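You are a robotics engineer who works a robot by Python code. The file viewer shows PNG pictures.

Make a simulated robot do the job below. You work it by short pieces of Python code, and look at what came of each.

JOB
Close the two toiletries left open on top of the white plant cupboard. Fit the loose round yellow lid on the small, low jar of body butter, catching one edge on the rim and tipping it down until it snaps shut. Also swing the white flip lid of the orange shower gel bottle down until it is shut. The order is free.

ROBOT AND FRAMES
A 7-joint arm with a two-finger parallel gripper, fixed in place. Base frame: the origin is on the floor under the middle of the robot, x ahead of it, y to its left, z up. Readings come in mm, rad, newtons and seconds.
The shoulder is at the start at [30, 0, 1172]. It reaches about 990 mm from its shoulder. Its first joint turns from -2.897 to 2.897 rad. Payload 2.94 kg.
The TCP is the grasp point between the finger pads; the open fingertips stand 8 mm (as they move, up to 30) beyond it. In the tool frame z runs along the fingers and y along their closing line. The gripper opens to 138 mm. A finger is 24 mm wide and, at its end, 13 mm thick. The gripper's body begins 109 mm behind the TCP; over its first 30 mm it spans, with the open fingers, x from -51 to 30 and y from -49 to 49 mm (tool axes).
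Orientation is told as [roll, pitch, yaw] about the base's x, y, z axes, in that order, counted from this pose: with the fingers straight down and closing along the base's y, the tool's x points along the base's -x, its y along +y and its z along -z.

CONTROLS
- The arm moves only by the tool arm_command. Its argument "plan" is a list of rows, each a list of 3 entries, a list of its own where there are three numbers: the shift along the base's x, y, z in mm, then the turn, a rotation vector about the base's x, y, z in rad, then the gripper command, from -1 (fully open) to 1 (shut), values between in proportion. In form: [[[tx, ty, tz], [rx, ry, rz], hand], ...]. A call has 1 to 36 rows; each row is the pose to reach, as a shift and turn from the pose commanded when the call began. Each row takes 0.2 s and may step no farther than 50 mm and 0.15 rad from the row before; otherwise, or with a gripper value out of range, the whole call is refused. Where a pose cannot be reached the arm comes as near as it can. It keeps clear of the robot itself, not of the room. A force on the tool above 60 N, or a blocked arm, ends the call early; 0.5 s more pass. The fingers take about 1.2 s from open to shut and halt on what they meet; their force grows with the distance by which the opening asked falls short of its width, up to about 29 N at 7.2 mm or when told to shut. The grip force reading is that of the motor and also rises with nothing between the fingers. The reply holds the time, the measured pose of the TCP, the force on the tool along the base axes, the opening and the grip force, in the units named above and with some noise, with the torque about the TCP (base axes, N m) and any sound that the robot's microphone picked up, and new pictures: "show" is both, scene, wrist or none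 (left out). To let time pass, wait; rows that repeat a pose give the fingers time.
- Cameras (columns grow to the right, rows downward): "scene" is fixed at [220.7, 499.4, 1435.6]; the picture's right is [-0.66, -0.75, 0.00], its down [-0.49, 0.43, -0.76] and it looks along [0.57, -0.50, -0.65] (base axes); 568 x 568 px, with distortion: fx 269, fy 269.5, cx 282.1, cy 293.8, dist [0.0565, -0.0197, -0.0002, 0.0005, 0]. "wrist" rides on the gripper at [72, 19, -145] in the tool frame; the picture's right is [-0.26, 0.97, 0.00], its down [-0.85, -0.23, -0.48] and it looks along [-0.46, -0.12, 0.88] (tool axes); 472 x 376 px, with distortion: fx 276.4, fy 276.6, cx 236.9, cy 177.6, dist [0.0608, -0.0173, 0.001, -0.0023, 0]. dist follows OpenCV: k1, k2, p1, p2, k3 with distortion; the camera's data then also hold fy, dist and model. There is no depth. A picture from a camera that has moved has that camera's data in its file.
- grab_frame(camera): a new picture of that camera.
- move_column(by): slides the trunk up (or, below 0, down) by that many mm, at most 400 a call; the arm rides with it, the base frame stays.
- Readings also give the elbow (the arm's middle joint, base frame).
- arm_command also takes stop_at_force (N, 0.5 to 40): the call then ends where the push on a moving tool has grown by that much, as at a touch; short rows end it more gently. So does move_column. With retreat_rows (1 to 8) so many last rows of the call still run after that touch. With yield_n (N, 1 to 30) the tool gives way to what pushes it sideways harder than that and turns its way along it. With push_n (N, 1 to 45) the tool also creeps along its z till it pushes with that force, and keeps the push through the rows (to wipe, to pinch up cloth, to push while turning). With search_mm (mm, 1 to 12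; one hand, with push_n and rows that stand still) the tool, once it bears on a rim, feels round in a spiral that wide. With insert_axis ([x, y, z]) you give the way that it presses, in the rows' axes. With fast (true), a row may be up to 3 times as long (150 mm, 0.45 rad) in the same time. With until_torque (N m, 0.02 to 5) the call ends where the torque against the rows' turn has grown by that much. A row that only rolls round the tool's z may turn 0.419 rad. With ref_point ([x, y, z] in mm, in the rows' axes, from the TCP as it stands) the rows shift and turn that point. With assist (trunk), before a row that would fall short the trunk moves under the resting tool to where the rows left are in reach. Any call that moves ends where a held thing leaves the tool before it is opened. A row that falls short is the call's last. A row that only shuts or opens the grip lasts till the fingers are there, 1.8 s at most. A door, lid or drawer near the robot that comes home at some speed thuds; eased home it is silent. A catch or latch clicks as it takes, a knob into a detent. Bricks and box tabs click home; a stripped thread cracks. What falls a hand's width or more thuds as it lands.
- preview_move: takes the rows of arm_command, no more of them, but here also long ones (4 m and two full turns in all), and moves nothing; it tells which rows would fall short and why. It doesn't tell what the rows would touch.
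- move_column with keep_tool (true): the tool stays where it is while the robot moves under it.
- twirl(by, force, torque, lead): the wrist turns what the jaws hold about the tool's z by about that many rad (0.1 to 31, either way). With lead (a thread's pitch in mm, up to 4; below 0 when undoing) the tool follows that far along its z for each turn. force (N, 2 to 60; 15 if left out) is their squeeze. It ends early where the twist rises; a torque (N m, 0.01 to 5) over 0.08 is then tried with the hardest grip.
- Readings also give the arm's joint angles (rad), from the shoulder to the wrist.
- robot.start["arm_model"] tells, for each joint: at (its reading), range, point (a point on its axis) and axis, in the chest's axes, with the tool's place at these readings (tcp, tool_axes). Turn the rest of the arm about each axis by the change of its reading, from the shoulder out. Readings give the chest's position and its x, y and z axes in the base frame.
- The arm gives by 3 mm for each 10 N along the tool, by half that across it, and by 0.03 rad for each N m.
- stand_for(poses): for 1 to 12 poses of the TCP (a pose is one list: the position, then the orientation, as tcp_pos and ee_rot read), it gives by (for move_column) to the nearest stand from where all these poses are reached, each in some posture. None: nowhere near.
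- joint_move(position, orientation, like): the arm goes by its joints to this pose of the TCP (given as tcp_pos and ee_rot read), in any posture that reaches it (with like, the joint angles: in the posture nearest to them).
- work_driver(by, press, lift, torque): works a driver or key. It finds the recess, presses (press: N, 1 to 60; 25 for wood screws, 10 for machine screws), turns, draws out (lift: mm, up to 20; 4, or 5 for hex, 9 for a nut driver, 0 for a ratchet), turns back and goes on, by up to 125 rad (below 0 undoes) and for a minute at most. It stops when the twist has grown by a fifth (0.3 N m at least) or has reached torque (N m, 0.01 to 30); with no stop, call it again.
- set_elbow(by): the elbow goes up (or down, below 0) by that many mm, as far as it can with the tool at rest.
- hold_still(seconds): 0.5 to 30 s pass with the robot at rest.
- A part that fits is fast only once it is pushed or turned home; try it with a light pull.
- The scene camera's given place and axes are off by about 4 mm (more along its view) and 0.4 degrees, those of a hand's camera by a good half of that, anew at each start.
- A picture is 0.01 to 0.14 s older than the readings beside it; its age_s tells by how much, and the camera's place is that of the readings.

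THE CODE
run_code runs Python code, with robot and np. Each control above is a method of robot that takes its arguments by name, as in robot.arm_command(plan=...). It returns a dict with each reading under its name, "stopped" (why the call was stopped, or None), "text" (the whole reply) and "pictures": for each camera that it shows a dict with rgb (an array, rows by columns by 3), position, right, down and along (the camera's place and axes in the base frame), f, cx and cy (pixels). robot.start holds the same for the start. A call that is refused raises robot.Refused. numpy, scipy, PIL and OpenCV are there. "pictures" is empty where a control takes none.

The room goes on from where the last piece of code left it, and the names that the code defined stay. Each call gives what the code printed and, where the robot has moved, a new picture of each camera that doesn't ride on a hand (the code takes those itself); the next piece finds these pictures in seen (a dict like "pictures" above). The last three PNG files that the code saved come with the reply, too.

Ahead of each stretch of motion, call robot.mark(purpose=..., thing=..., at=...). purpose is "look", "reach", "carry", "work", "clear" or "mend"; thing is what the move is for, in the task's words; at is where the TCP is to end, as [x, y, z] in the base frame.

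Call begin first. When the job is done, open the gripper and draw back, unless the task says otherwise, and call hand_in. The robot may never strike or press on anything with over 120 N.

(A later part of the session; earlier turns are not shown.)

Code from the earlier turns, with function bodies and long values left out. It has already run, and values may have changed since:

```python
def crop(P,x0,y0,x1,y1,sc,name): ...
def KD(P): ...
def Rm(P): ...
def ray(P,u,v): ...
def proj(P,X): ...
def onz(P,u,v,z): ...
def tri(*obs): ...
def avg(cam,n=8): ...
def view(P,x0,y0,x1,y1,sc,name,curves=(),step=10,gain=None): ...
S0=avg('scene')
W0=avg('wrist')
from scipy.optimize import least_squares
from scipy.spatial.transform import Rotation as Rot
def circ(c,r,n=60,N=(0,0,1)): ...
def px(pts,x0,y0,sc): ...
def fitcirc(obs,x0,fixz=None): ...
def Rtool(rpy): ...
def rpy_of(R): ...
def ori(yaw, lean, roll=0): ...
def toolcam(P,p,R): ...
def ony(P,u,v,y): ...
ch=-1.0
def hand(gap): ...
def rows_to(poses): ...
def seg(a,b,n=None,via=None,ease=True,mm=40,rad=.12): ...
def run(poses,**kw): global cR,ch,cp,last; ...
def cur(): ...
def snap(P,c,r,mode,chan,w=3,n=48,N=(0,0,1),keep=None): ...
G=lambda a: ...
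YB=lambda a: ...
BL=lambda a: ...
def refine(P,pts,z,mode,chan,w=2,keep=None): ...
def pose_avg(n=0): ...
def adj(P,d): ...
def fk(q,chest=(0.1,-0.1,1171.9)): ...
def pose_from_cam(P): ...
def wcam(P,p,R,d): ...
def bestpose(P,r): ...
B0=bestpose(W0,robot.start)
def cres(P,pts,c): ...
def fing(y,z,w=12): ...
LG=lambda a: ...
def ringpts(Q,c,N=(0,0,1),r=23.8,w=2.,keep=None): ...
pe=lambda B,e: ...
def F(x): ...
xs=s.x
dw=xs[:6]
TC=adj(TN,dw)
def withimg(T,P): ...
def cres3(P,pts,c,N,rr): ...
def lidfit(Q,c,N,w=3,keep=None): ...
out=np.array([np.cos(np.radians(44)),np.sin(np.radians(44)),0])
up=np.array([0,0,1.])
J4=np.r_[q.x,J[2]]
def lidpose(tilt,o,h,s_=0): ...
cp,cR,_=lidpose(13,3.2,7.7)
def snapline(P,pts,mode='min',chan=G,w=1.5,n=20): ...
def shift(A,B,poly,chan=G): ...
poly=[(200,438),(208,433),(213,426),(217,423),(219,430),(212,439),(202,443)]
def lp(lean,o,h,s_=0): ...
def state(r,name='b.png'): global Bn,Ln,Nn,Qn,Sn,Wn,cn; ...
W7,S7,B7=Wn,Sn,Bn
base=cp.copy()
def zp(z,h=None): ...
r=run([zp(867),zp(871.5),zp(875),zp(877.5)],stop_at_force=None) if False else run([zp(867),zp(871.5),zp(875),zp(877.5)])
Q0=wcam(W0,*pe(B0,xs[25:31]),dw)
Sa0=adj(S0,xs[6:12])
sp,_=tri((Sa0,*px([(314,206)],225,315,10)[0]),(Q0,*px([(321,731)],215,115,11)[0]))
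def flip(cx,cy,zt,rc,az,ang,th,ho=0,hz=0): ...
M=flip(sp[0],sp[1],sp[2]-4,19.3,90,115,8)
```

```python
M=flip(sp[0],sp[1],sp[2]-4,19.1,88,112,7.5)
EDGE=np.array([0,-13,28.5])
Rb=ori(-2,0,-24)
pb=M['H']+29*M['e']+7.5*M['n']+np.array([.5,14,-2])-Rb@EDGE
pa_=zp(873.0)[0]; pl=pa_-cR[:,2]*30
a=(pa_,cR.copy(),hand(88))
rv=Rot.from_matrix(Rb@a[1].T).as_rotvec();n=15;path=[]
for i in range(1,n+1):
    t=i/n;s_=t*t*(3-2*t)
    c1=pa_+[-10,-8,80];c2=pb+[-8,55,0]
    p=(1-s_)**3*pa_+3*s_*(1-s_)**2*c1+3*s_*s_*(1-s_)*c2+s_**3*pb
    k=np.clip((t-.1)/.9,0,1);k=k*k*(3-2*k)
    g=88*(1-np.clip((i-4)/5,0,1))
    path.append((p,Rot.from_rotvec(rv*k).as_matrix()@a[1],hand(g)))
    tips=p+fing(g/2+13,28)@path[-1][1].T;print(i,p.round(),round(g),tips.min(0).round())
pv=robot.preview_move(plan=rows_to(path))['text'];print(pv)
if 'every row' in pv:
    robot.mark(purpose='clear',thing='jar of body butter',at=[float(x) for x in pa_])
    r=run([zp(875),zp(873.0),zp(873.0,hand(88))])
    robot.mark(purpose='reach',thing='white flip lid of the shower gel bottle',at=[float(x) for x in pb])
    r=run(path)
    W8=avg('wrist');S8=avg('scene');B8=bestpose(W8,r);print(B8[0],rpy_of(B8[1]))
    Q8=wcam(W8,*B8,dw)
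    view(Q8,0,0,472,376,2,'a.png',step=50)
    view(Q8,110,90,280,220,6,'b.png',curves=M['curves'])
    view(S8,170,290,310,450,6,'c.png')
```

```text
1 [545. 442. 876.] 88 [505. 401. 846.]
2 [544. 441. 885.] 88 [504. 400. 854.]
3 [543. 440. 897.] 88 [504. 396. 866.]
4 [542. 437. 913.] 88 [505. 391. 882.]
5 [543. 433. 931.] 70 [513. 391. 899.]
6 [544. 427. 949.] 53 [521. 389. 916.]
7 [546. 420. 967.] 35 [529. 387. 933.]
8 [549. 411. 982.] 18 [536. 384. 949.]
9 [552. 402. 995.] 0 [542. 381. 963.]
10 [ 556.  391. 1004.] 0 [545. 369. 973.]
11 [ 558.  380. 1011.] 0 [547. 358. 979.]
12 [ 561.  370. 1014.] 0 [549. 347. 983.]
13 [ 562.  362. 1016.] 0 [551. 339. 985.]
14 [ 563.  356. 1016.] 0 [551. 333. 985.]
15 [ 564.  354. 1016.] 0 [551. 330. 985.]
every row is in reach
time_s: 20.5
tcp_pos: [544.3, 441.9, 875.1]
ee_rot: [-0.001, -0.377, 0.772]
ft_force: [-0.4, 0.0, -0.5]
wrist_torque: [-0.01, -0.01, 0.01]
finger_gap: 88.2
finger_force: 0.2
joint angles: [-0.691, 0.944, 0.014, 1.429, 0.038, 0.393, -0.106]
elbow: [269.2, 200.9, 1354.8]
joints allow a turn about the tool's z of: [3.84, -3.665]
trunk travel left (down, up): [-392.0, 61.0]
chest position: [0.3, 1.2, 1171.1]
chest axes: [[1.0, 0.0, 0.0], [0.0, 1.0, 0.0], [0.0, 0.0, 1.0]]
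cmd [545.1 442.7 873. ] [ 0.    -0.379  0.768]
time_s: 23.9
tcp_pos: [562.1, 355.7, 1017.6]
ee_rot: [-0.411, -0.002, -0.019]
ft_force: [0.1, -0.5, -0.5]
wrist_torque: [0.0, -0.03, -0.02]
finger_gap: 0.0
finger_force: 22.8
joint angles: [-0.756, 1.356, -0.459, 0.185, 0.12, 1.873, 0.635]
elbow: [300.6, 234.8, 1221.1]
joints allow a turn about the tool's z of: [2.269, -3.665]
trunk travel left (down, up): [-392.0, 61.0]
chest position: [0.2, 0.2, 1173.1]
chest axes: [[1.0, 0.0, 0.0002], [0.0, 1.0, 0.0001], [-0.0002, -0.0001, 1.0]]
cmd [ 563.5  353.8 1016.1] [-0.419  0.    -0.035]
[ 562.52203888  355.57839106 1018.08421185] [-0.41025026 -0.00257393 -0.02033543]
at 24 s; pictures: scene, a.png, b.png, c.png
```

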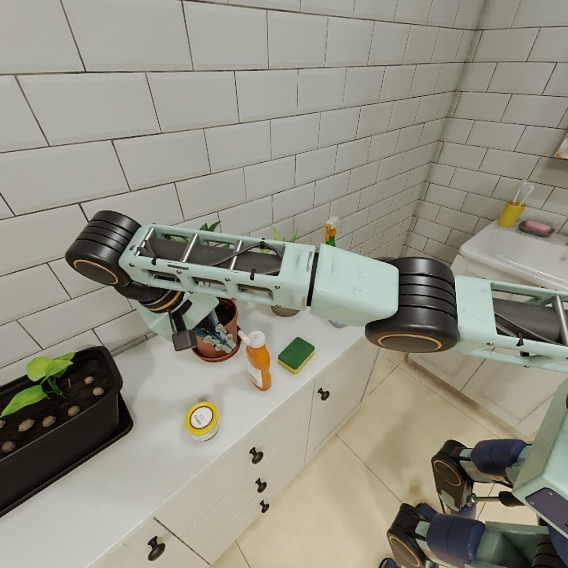

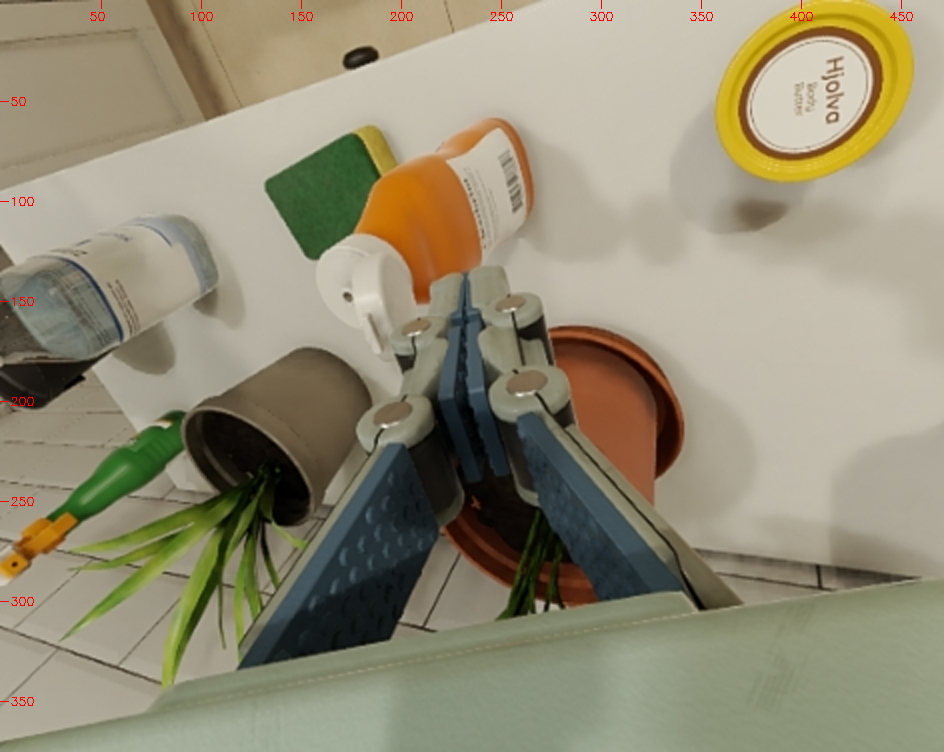

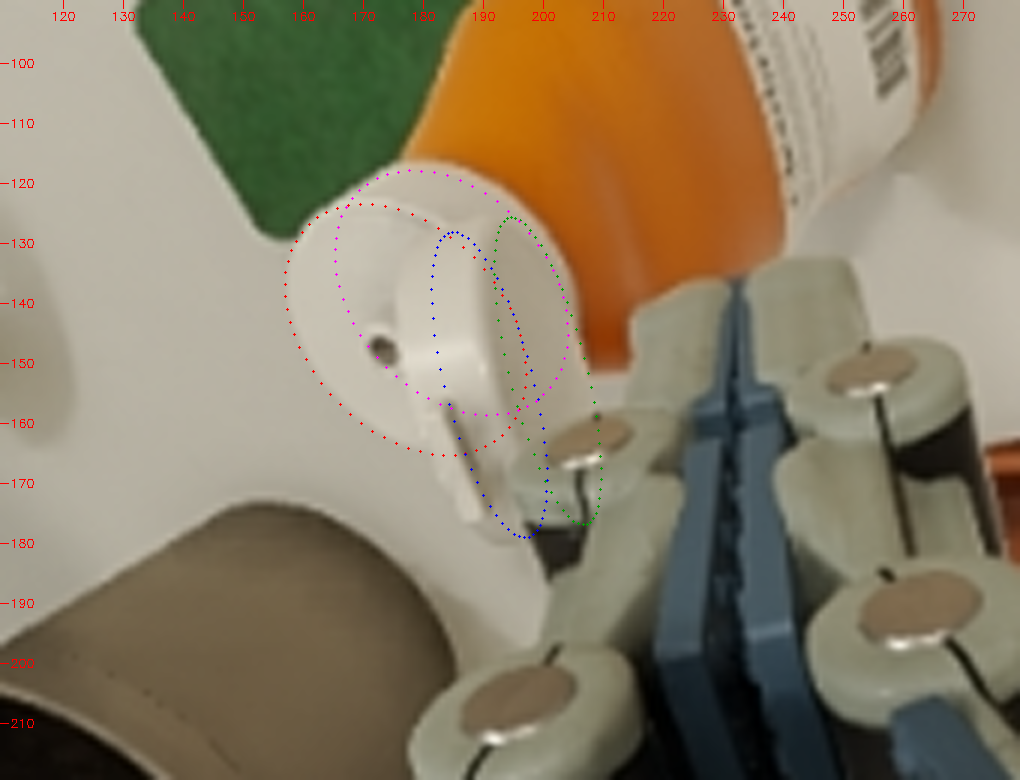

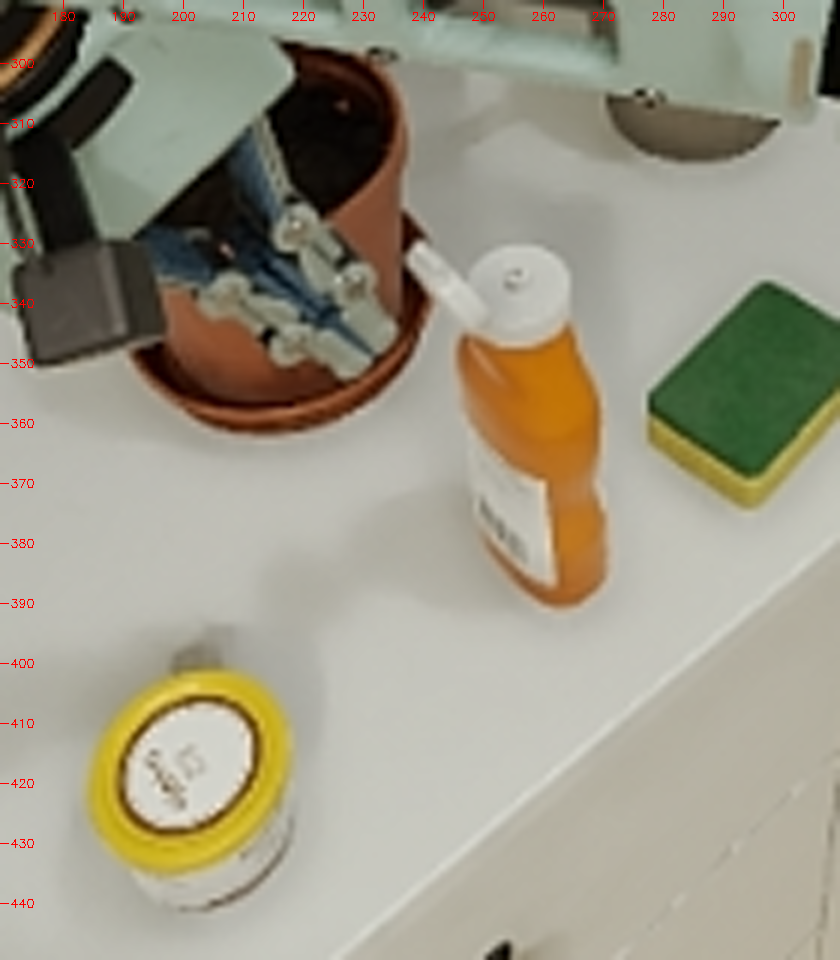

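```python
Sa8=adj(S8,xs[6:12])
sp2,_=tri((Sa0,*px([(566,309)],228,320,20)[0]),(Q0,*px([(356,425)],222,155,16)[0]),(Q8,*px([(383,350)],110,90,6)[0]));print(sp2,_)
def onx(P,u,v,x):
    o,d=ray(P,u,v); return o+d*(x-o[0])/d[0]
for u,v in px([(634,308),(738,277),(850,260),(975,375)],110,90,6): print(onx(TC,u,v,12).round(1))
from scipy.spatial import ConvexHull
def sil(P,X,pts):
    h=ConvexHull(proj(P,X)).equations; return (pts@h[:,:2].T+h[:,2]).max(1)
capS=px([(500,235),(580,213),(660,222),(720,265),(742,330),(680,530),(600,555),(520,555)],228,320,20)
capW0=px([(160,400),(190,490),(270,555),(360,567),(450,550),(185,265),(260,185),(355,158),(450,185)],222,155,16)
capW8=px([(290,270),(300,345),(340,405),(400,447),(320,212),(400,162),(470,168),(530,210),(570,280)],110,90,6)
lidS=px([(200,262),(240,208),(300,255),(370,325),(440,400),(470,450),(420,500),(290,385),(240,320)],228,320,20)
lidW0=px([(600,535),(640,605),(690,640),(760,605),(805,560),(800,470),(760,360),(700,270),(640,235),(530,285)],222,155,16)
lidW8=px([(397,300),(410,385),(450,490),(490,545),(415,245),(490,213),(545,250),(578,340),(590,400)],110,90,6)
def Ff(y):
    m=flip(*y[:9]);r=[]
    cap=np.r_[circ(m['C'],y[3]-.3),circ(m['C']-up*y[9],y[3])];lid=np.r_[m['curves'][1],circ(m['c0']+m['n']*y[6],y[3]-.5,60,m['n'])]
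    for P,a,b,s,o in((Sa0,capS,lidS,.3,y[10:12]),(Q0,capW0,lidW0,.3,y[12:14]),(Q8,capW8,lidW8,.6,np.zeros(2))):
        r+=[sil(P,cap,a+o)/s,sil(P,lid,b+o)/s]
    r.append([y[7]/1,y[8]/1.5]);r.append(y[10:14]/.4)
    return np.concatenate(r)
q=least_squares(Ff,[561,279.5,973,19.1,88,110,7.5,0.01,0.01,13,0.01,0.01,0.01,0.01],loss='soft_l1');print(q.x.round(1),q.cost);yf=q.x
M=flip(*yf[:9]);print(M['H'])
view(Q8,140,100,260,200,8,'b.png',curves=M['curves'],gain=(100,230))
view(Q0,222,155,282,205,14,'a.png',curves=M['curves'])
tipb=B8[0]+np.array([[12,-13,28.5],[-12,-13,28.5],[12,0,28.5],[12,13,28.5]])@B8[1].T
t=np.linspace(0,2*np.pi,60)[:,None];uu=M['u'];vv=np.array([uu[1],-uu[0],0])
view(Sa8,210,320,290,400,11,'c.png',curves=M['curves']+[tipb,np.r_[yf[:2],801]+32*np.cos(t)*vv+19*np.sin(t)*uu])
```

```text
[560.5 279.8 978.5] [0.3, 0.2, 0.1]
[ 12.  -11.6  24.5]
[12.   0.  25.8]
[12.  12.2 22. ]
[ 12.   21.5 -14. ]
[560.1 280.3 974.3  19.4  88.6 111.    9.6   0.    1.6  14.5  -0.3  -0.1  -0.   -0.4] 17.818576608788746
[560.53666168 299.64055327 975.89224654]
at 24 s; pictures: b.png, a.png, c.png
```

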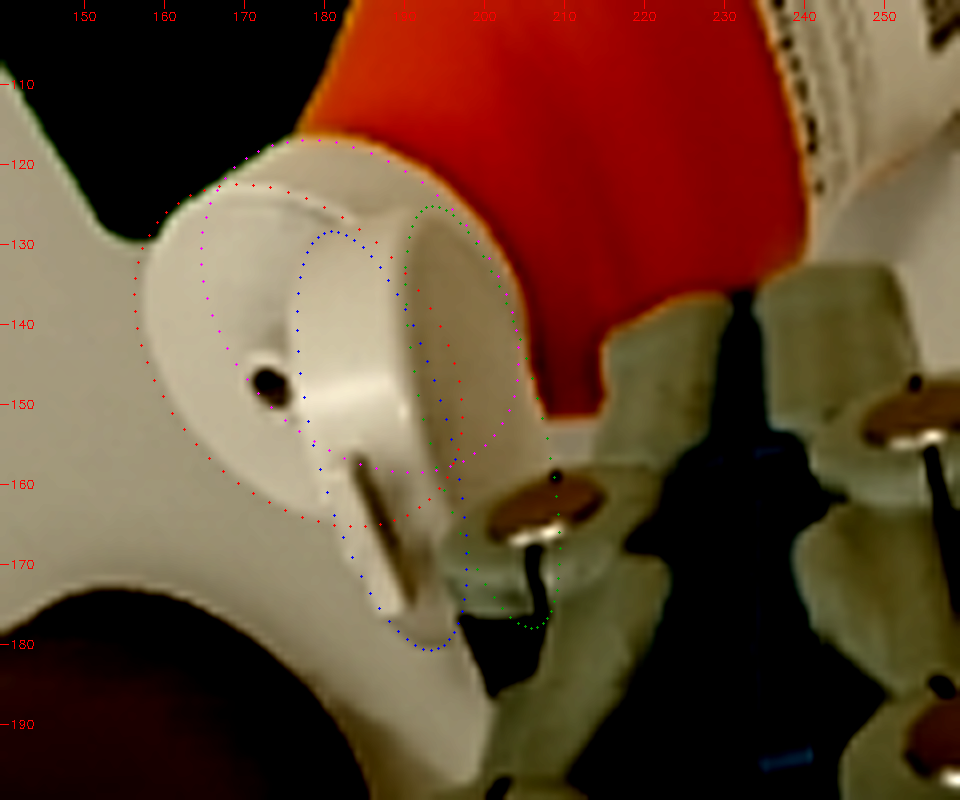

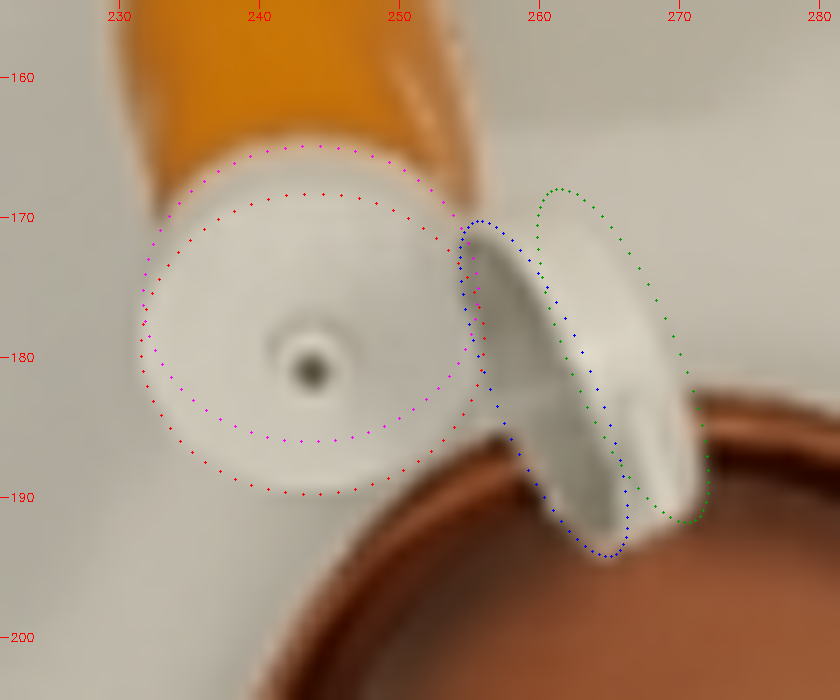

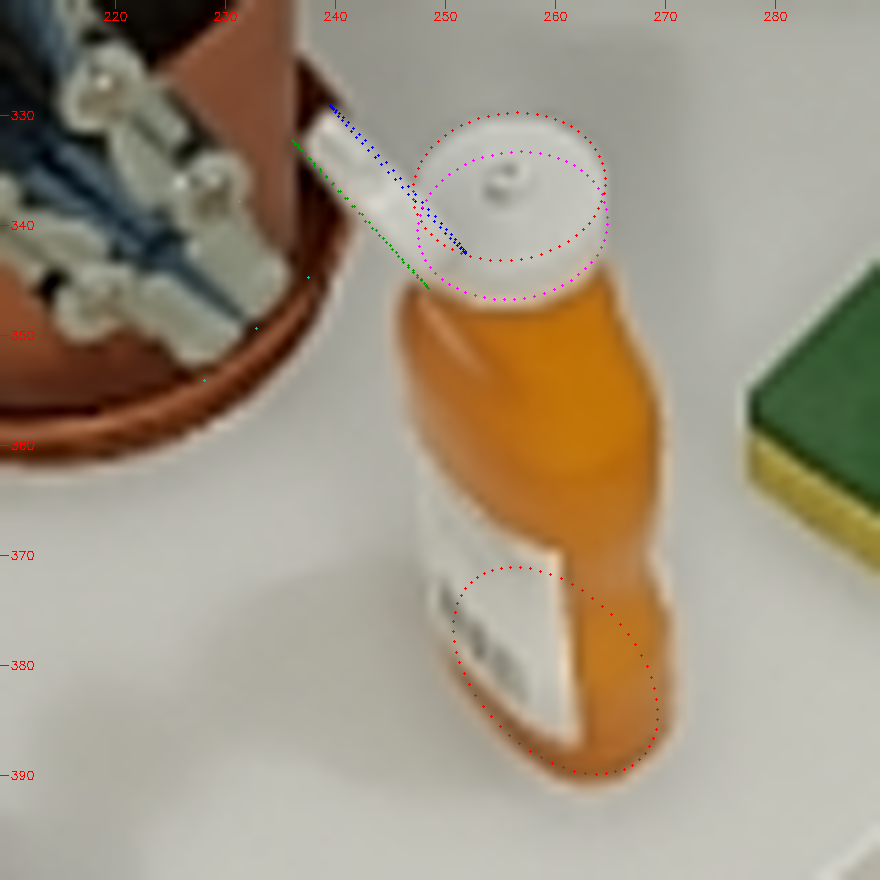

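```python
EDGE=np.array([0,-12,26.5]);H=M['H']-[0,0,.4];uu=M['u']
def arc(ang,rho,roll,gap=0):
    a=np.radians(ang);e=-uu*np.cos(a)+up*np.sin(a);n=uu*np.sin(a)+up*np.cos(a)
    R=ori(-1.6,0,roll);return (H+rho*e+(8+gap)*n-R@EDGE,R,1.0)
path=[arc(111,28,-23.7,11),arc(111,29,-23,6),arc(111,29.5,-22,1.5),arc(106,29.5,-21),arc(99,29.5,-20),arc(92,29.5,-19),arc(86,29.5,-18)]
print([p[0].round() for p in path]);pv=robot.preview_move(plan=rows_to(path))['text'];print(pv)
bpoly=[(260,349),(266,345),(272,356),(272,366),(264,366)]
def bstate(r,ang):
    global Wn,Sn,Bn,Qn
    Wn=avg('wrist');Sn=avg('scene');Bn=bestpose(Wn,r);Qn=wcam(Wn,*Bn,dw)
    print('edge',(Bn[0]+Bn[1]@EDGE).round(1),'bottle shoulder shift px',shift(S8,Sn,bpoly,chan=YB))
    y=yf.copy();y[5]=ang;m=flip(*y[:9])
    view(Qn,140,70,300,210,6,'b.png',curves=m['curves'])
    view(adj(Sn,xs[6:12]),210,300,300,400,9,'c.png')
robot.mark(purpose='work',thing='white flip lid: swing it down until shut',at=[float(x) for x in arc(0,26,-6)[0]])
r=run(path,stop_at_force=4)
bstate(r,86)
```

```text
[array([ 562.,  349., 1014.]), array([ 562.,  344., 1017.]), array([ 562.,  340., 1020.]), array([ 562.,  336., 1022.]), array([ 561.,  332., 1024.]), array([ 561.,  329., 1026.]), array([ 561.,  325., 1027.])]
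every row is in reach
time_s: 25.8
tcp_pos: [559.9, 326.8, 1027.8]
ee_rot: [-0.304, -0.003, -0.014]
ft_force: [0.2, -0.3, -0.1]
wrist_torque: [0.0, 0.0, -0.04]
finger_gap: 0.0
finger_force: 23.1
joint angles: [-0.792, 1.019, -0.346, 0.817, 0.04, 1.508, 0.588]
elbow: [264.1, 221.9, 1334.7]
joints allow a turn about the tool's z of: [2.618, -3.84]
trunk travel left (down, up): [-392.0, 61.0]
chest position: [0.5, 0.3, 1173.7]
chest axes: [[1.0, 0.0, 0.0], [0.0, 1.0, 0.0], [0.0, 0.0, 1.0]]
cmd [ 561.2  325.2 1027. ] [-0.314  0.    -0.028]
edge [ 559.4  307.6 1006.1] bottle shoulder shift px [0.   0.01 1.  ]
at 26 s; pictures: scene, b.png, c.png
```

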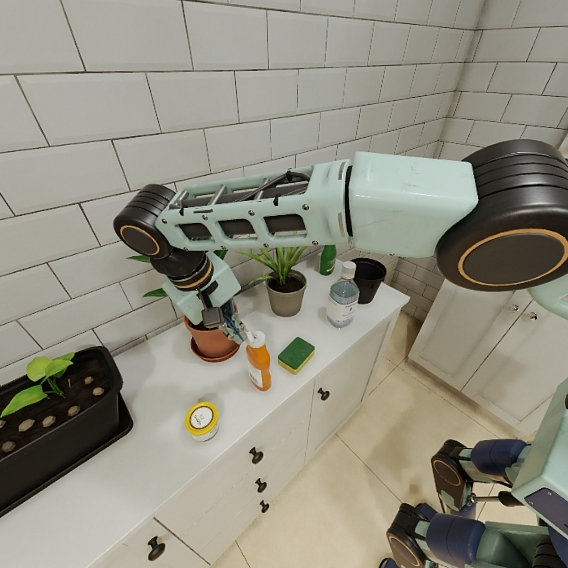

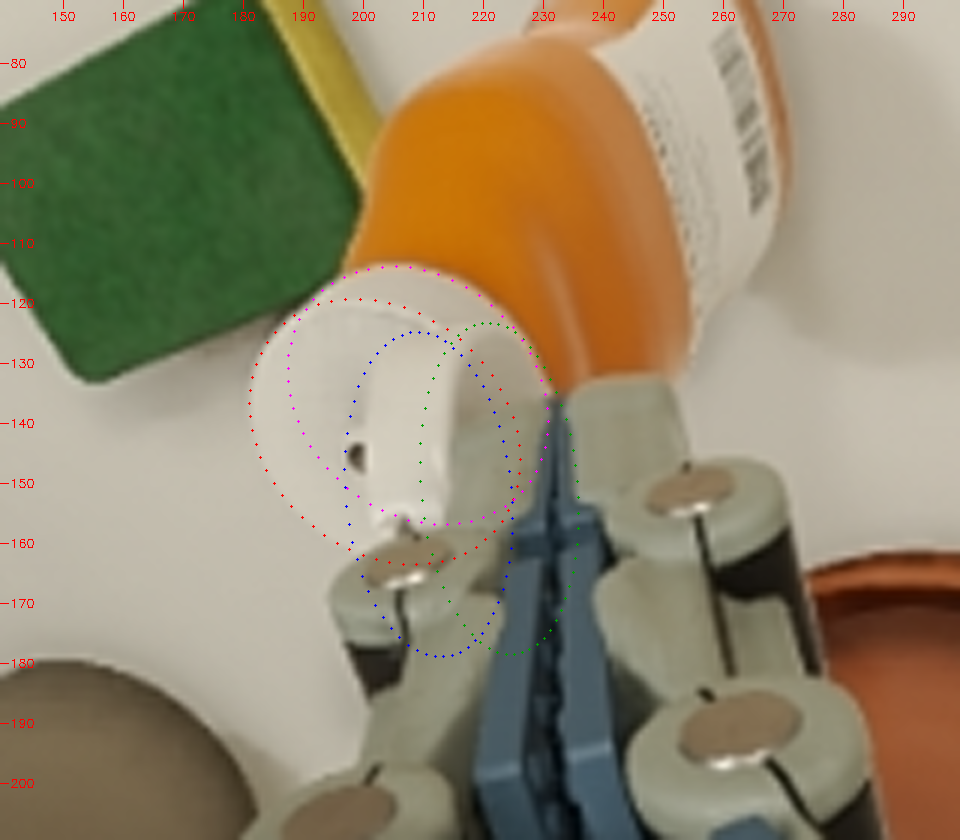

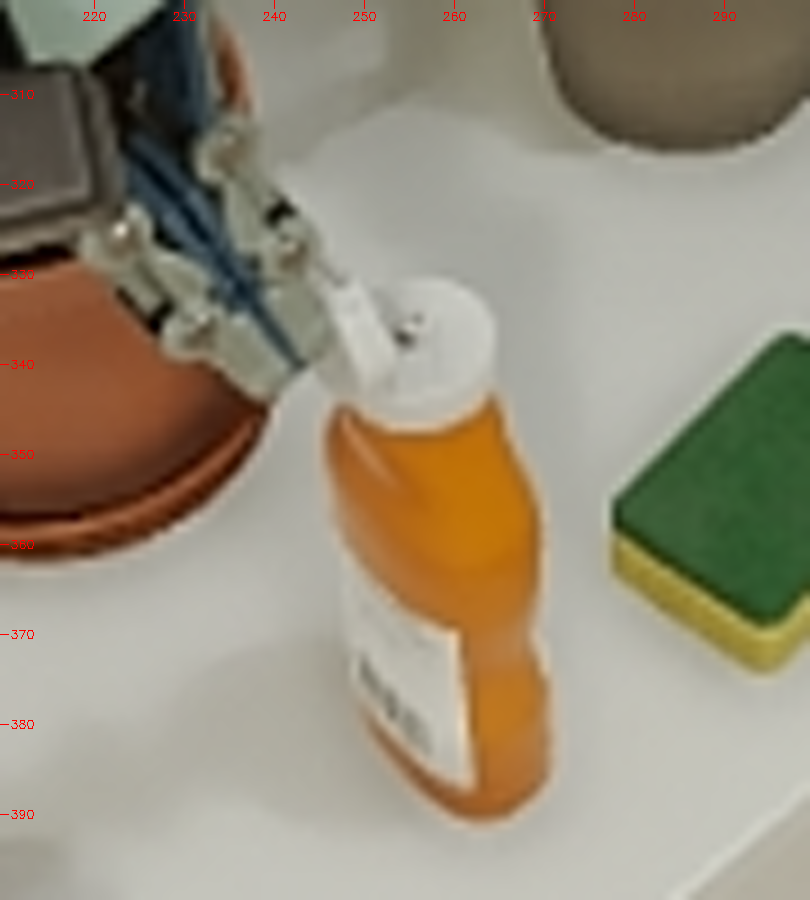

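```python
H=H+[.7,-.5,-.5]
path=[arc(a_,rho,ro) for a_,rho,ro in[(78,29.3,-17),(69,29,-15.5),(60,28.7,-14),(51,28.3,-12.5),(42,28,-11),(33,27.6,-9.5),(24,27.2,-8),(16,26.8,-7),(9,26.5,-6.3),(4,26.3,-6),(1,26.2,-6)]]
r=run(path,stop_at_force=3)
bstate(r,6)
```

```text
time_s: 28.7
tcp_pos: [558.8, 288.9, 1012.1]
ee_rot: [-0.095, -0.006, -0.013]
ft_force: [0.0, 1.0, 0.9]
wrist_torque: [0.0, 0.01, 0.01]
finger_gap: 0.0
finger_force: 23.0
joint angles: [-0.698, 0.822, -0.288, 1.196, 0.134, 1.19, 0.457]
elbow: [255.8, 175.7, 1390.4]
joints allow a turn about the tool's z of: [2.967, -3.84]
trunk travel left (down, up): [-393.0, 61.0]
chest position: [0.4, 0.3, 1173.6]
chest axes: [[1.0, 0.0, 0.0001], [0.0, 1.0, 0.0], [-0.0001, 0.0, 1.0]]
heard: click
stopped in row 11: the force on the tool changed by as much as was asked; the commanded pose now lies on the row's line, as far along as the tool got
cmd [ 558.8  288.9 1012.1] [-0.095 -0.006 -0.013]
edge [559.6 274.9 986.7] bottle shoulder shift px [-0.  0.  1.]
at 29 s; pictures: scene, b.png, c.png
```

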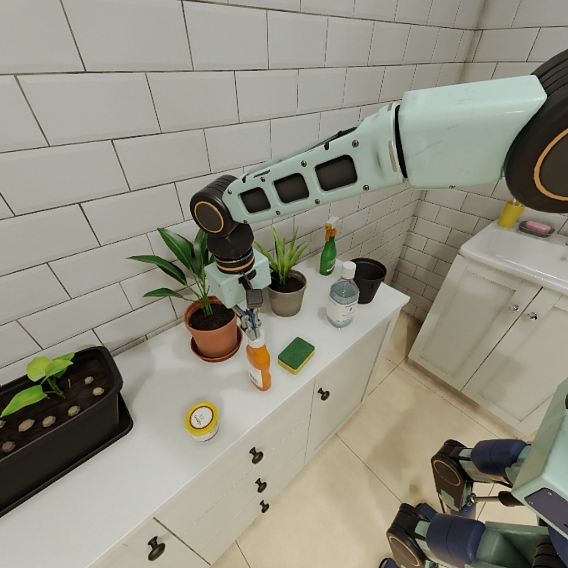

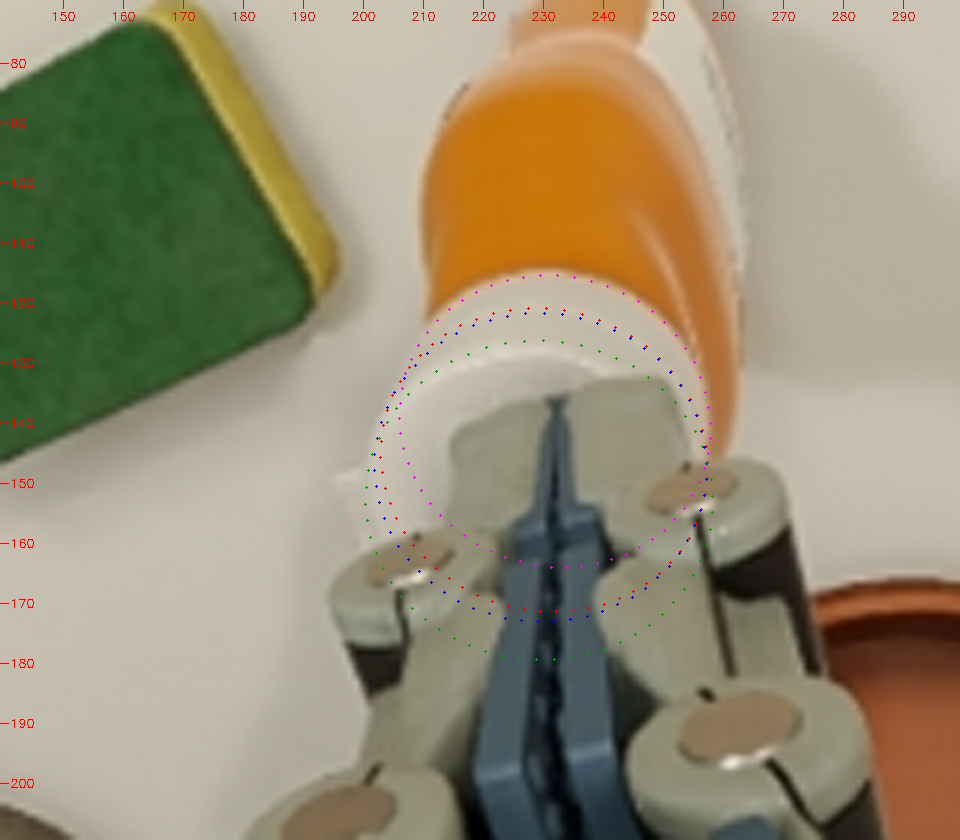

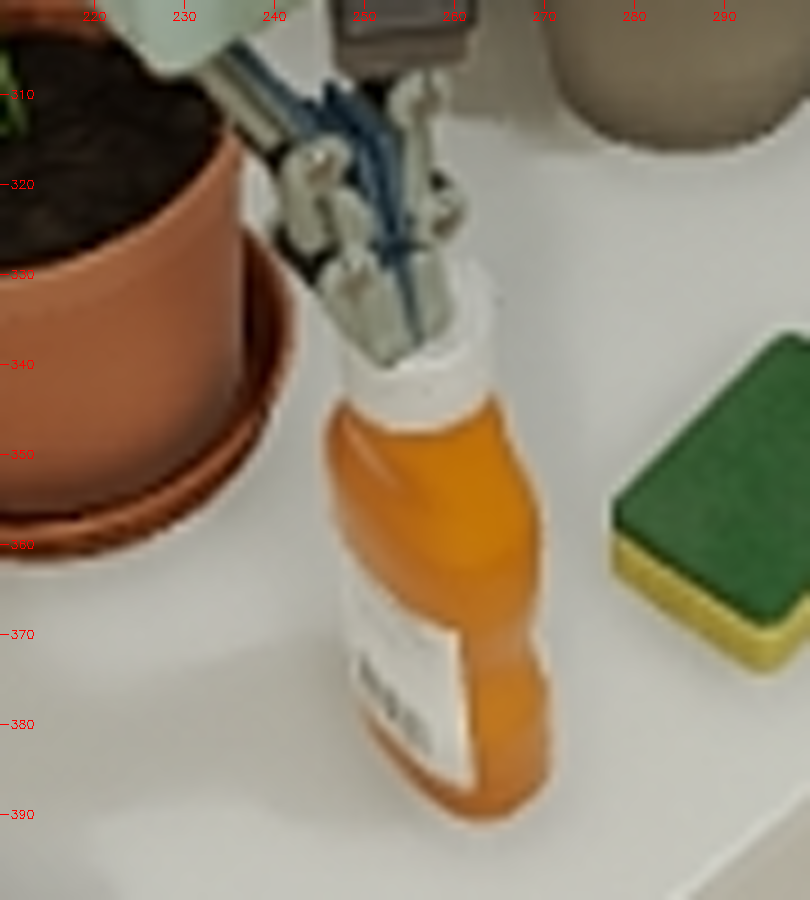

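```python
W9,S9,B9=Wn,Sn,Bn
view(W9,188,105,268,170,12,'a.png',gain=(150,230))
cR=path[-1][1];p=cp.copy()
r=run([(p-up*d,cR,1.0) for d in (1.2,2.6,4,5.2,6)],stop_at_force=11)
bstate(r,0)
view(Wn,188,105,268,170,12,'b.png',gain=(150,230))
```

```text
time_s: 29.9
tcp_pos: [559.4, 289.3, 1011.2]
ee_rot: [-0.094, -0.007, -0.016]
ft_force: [-1.0, 0.5, 8.7]
wrist_torque: [0.01, 0.05, 0.03]
finger_gap: 0.0
finger_force: 22.9
joint angles: [-0.698, 0.824, -0.286, 1.196, 0.134, 1.187, 0.457]
elbow: [255.7, 176.8, 1395.2]
joints allow a turn about the tool's z of: [2.967, -3.84]
trunk travel left (down, up): [-393.0, 61.0]
chest position: [-0.9, 0.3, 1172.3]
chest axes: [[1.0, 0.0, 0.001], [0.0, 1.0, 0.0004], [-0.001, -0.0004, 1.0]]
cmd [ 558.8  288.9 1006.1] [-0.105  0.    -0.028]
edge [559.8 275.6 985.3] bottle shoulder shift px [-0.06  0.1   1.  ]
at 30 s; pictures: scene, a.png, c.png, b.png
```

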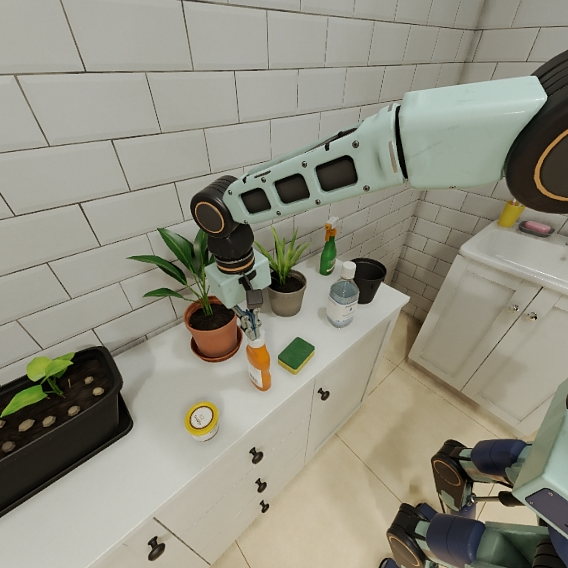

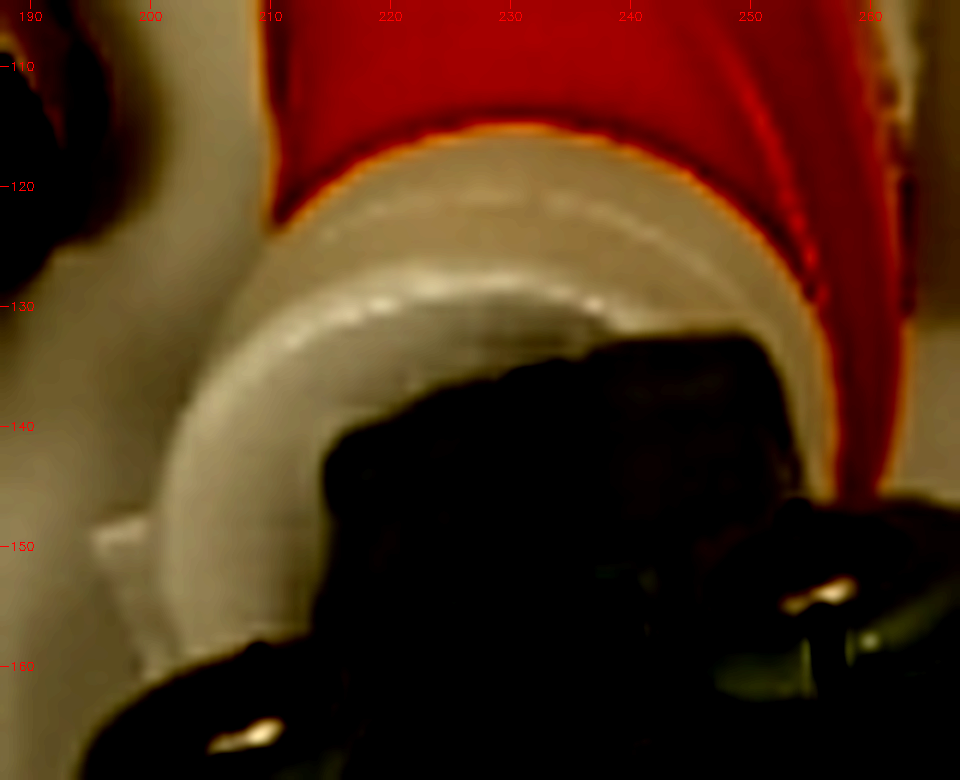

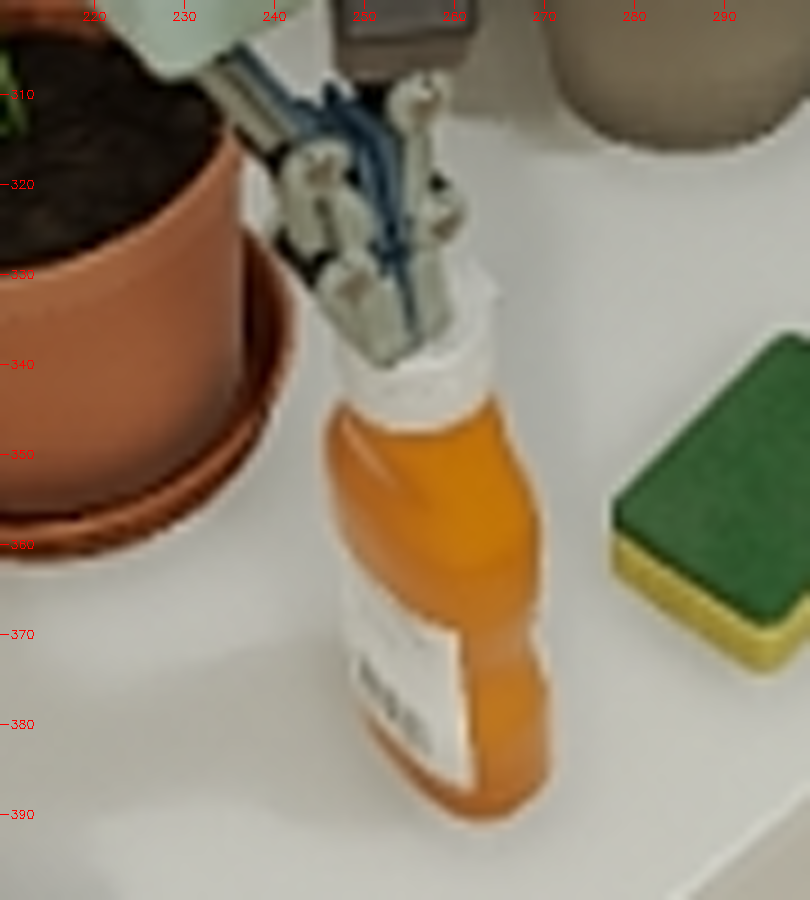

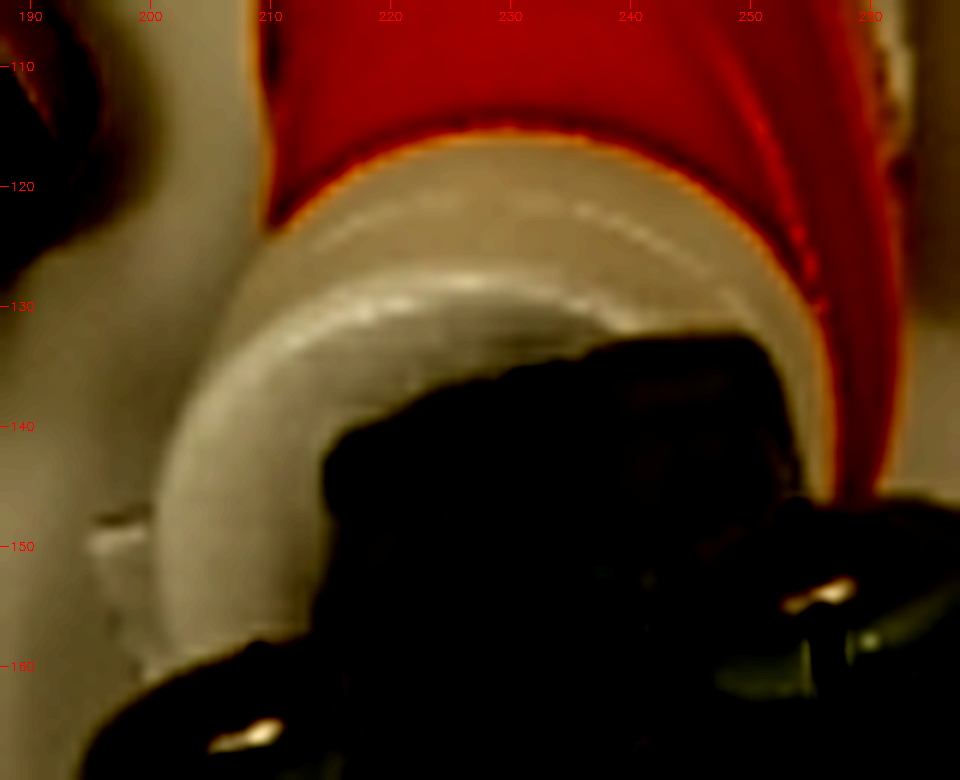

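```python
pe_=np.array([500,275,1140.]);a=cur()
path=seg(a,(pe_,ori(0,0),-1.0),n=10,via=a[0]+[0,0,95])
path=[(p,R,float(1-2*np.clip((i-2)/7,0,1))) for i,(p,R,h) in enumerate(path)]
robot.mark(purpose='clear',thing='orange shower gel bottle',at=[float(x) for x in pe_])
r=run(path)
Wn=avg('wrist');Sn=avg('scene');Bn=bestpose(Wn,r);Qn=wcam(Wn,*Bn,dw)
print('bottle',shift(S8,Sn,bpoly,chan=YB),'jar',shift(S8,Sn,poly))
print('jar lid',lidfit(Q8,J4-out*2.5+up*1.5,[0,0,1.],w=4))
u,v=proj(Qn,[560,280,980])[0].astype(int)
view(Qn,u-35,v-35,u+35,v+30,13,'a.png',gain=(110,235))
view(Qn,0,0,472,376,2,'b.png',step=50)
view(Sn,170,290,320,450,6,'c.png')
```

```text
time_s: 32.3
tcp_pos: [500.4, 275.0, 1141.5]
ee_rot: [0.009, -0.009, 0.013]
ft_force: [-0.5, 0.2, -0.2]
wrist_torque: [-0.01, -0.02, 0.03]
finger_gap: 138.0
finger_force: 0.1
joint angles: [-0.71, 0.489, -0.267, 1.374, 0.133, 1.283, 0.426]
elbow: [184.7, 122.1, 1475.3]
joints allow a turn about the tool's z of: [3.142, -3.665]
trunk travel left (down, up): [-393.0, 61.0]
chest position: [-0.4, 0.5, 1172.2]
chest axes: [[1.0, 0.0, 0.0003], [0.0, 1.0, 0.0002], [-0.0003, -0.0002, 1.0]]
cmd [ 500.  275. 1140.] [0. 0. 0.]
bottle [-0.01  0.03  1.  ] jar [ 0. -0.  1.]
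jar lid (array([548.95083003, 445.6972565 , 849.96362443]), array([ 0.00970574, -0.00777977,  0.99992263]), np.float64(0.08675664777885958))
at 32 s; pictures: scene, a.png, b.png, c.png
```

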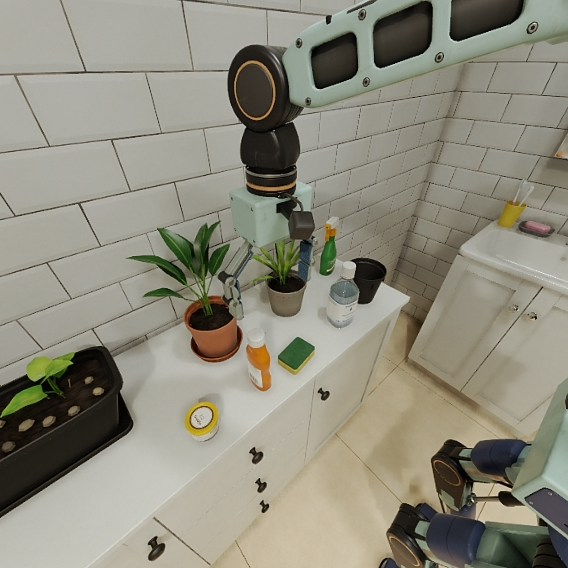

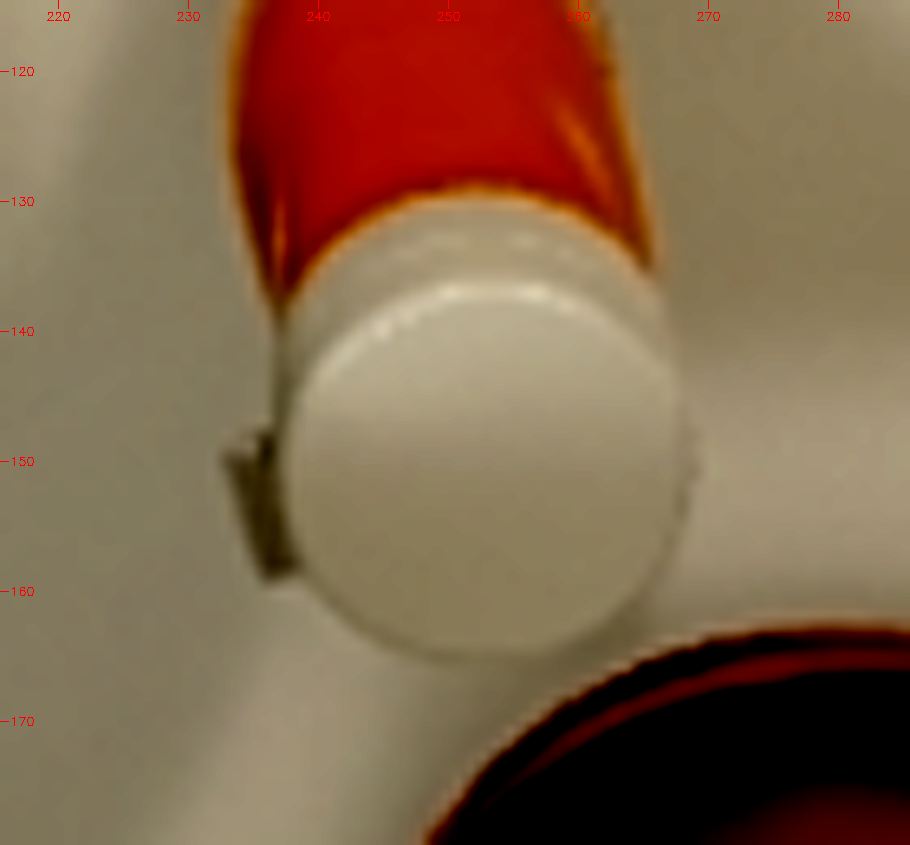

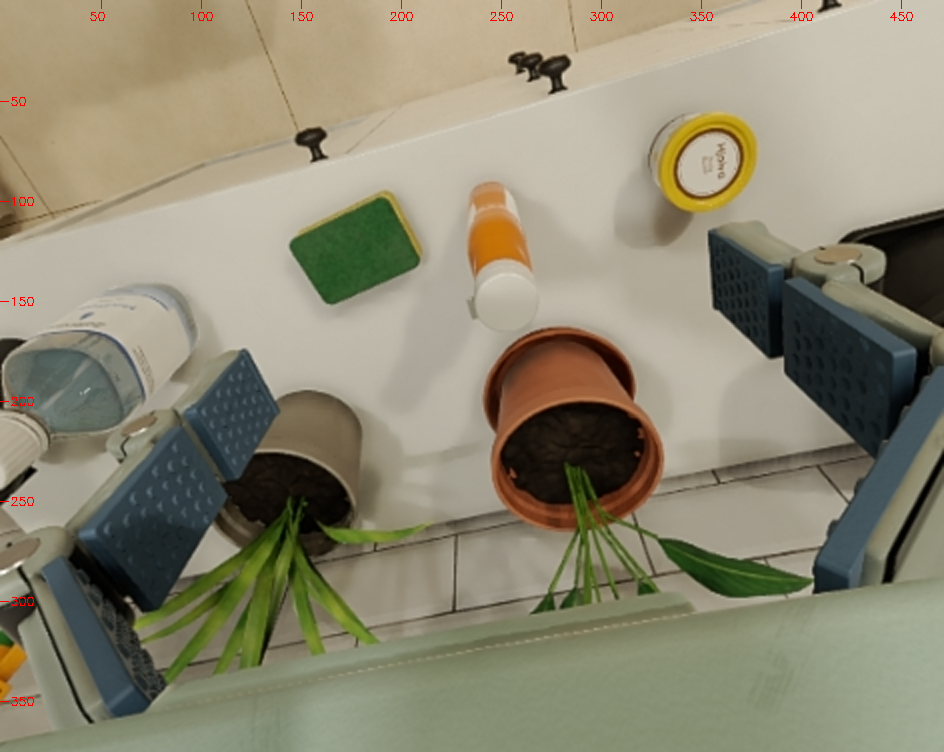

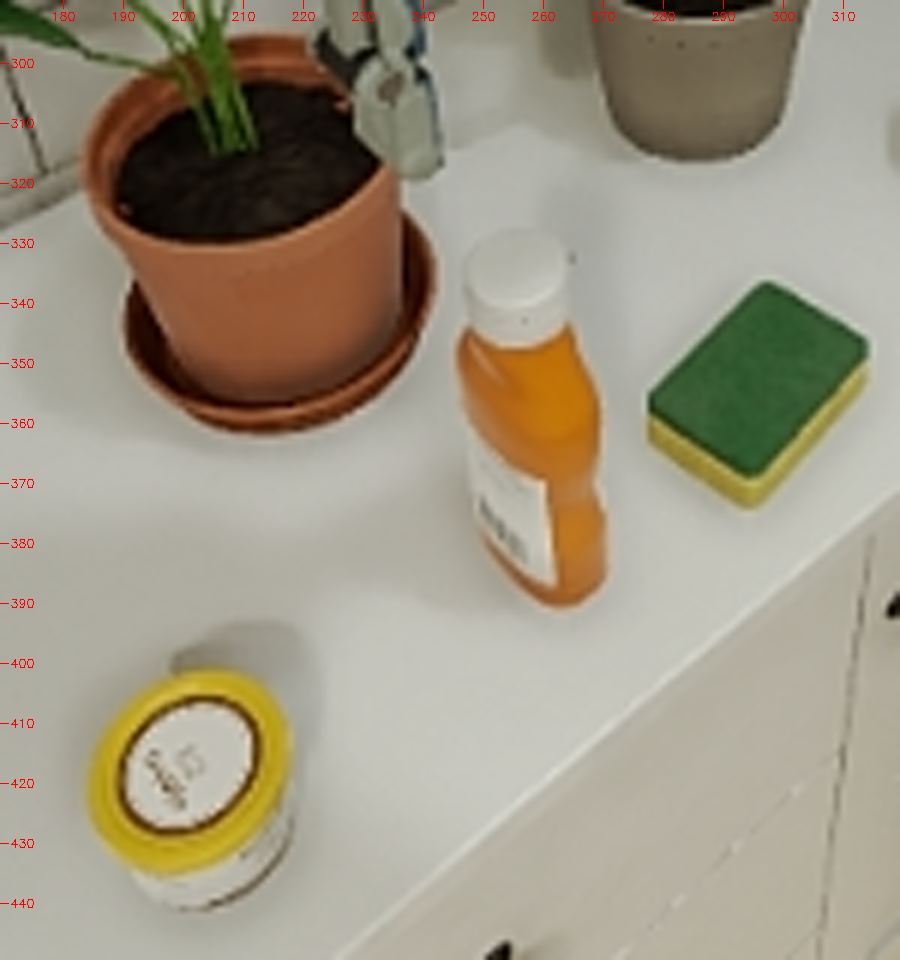

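Request:
hand_in()

```text
Handed in.
```

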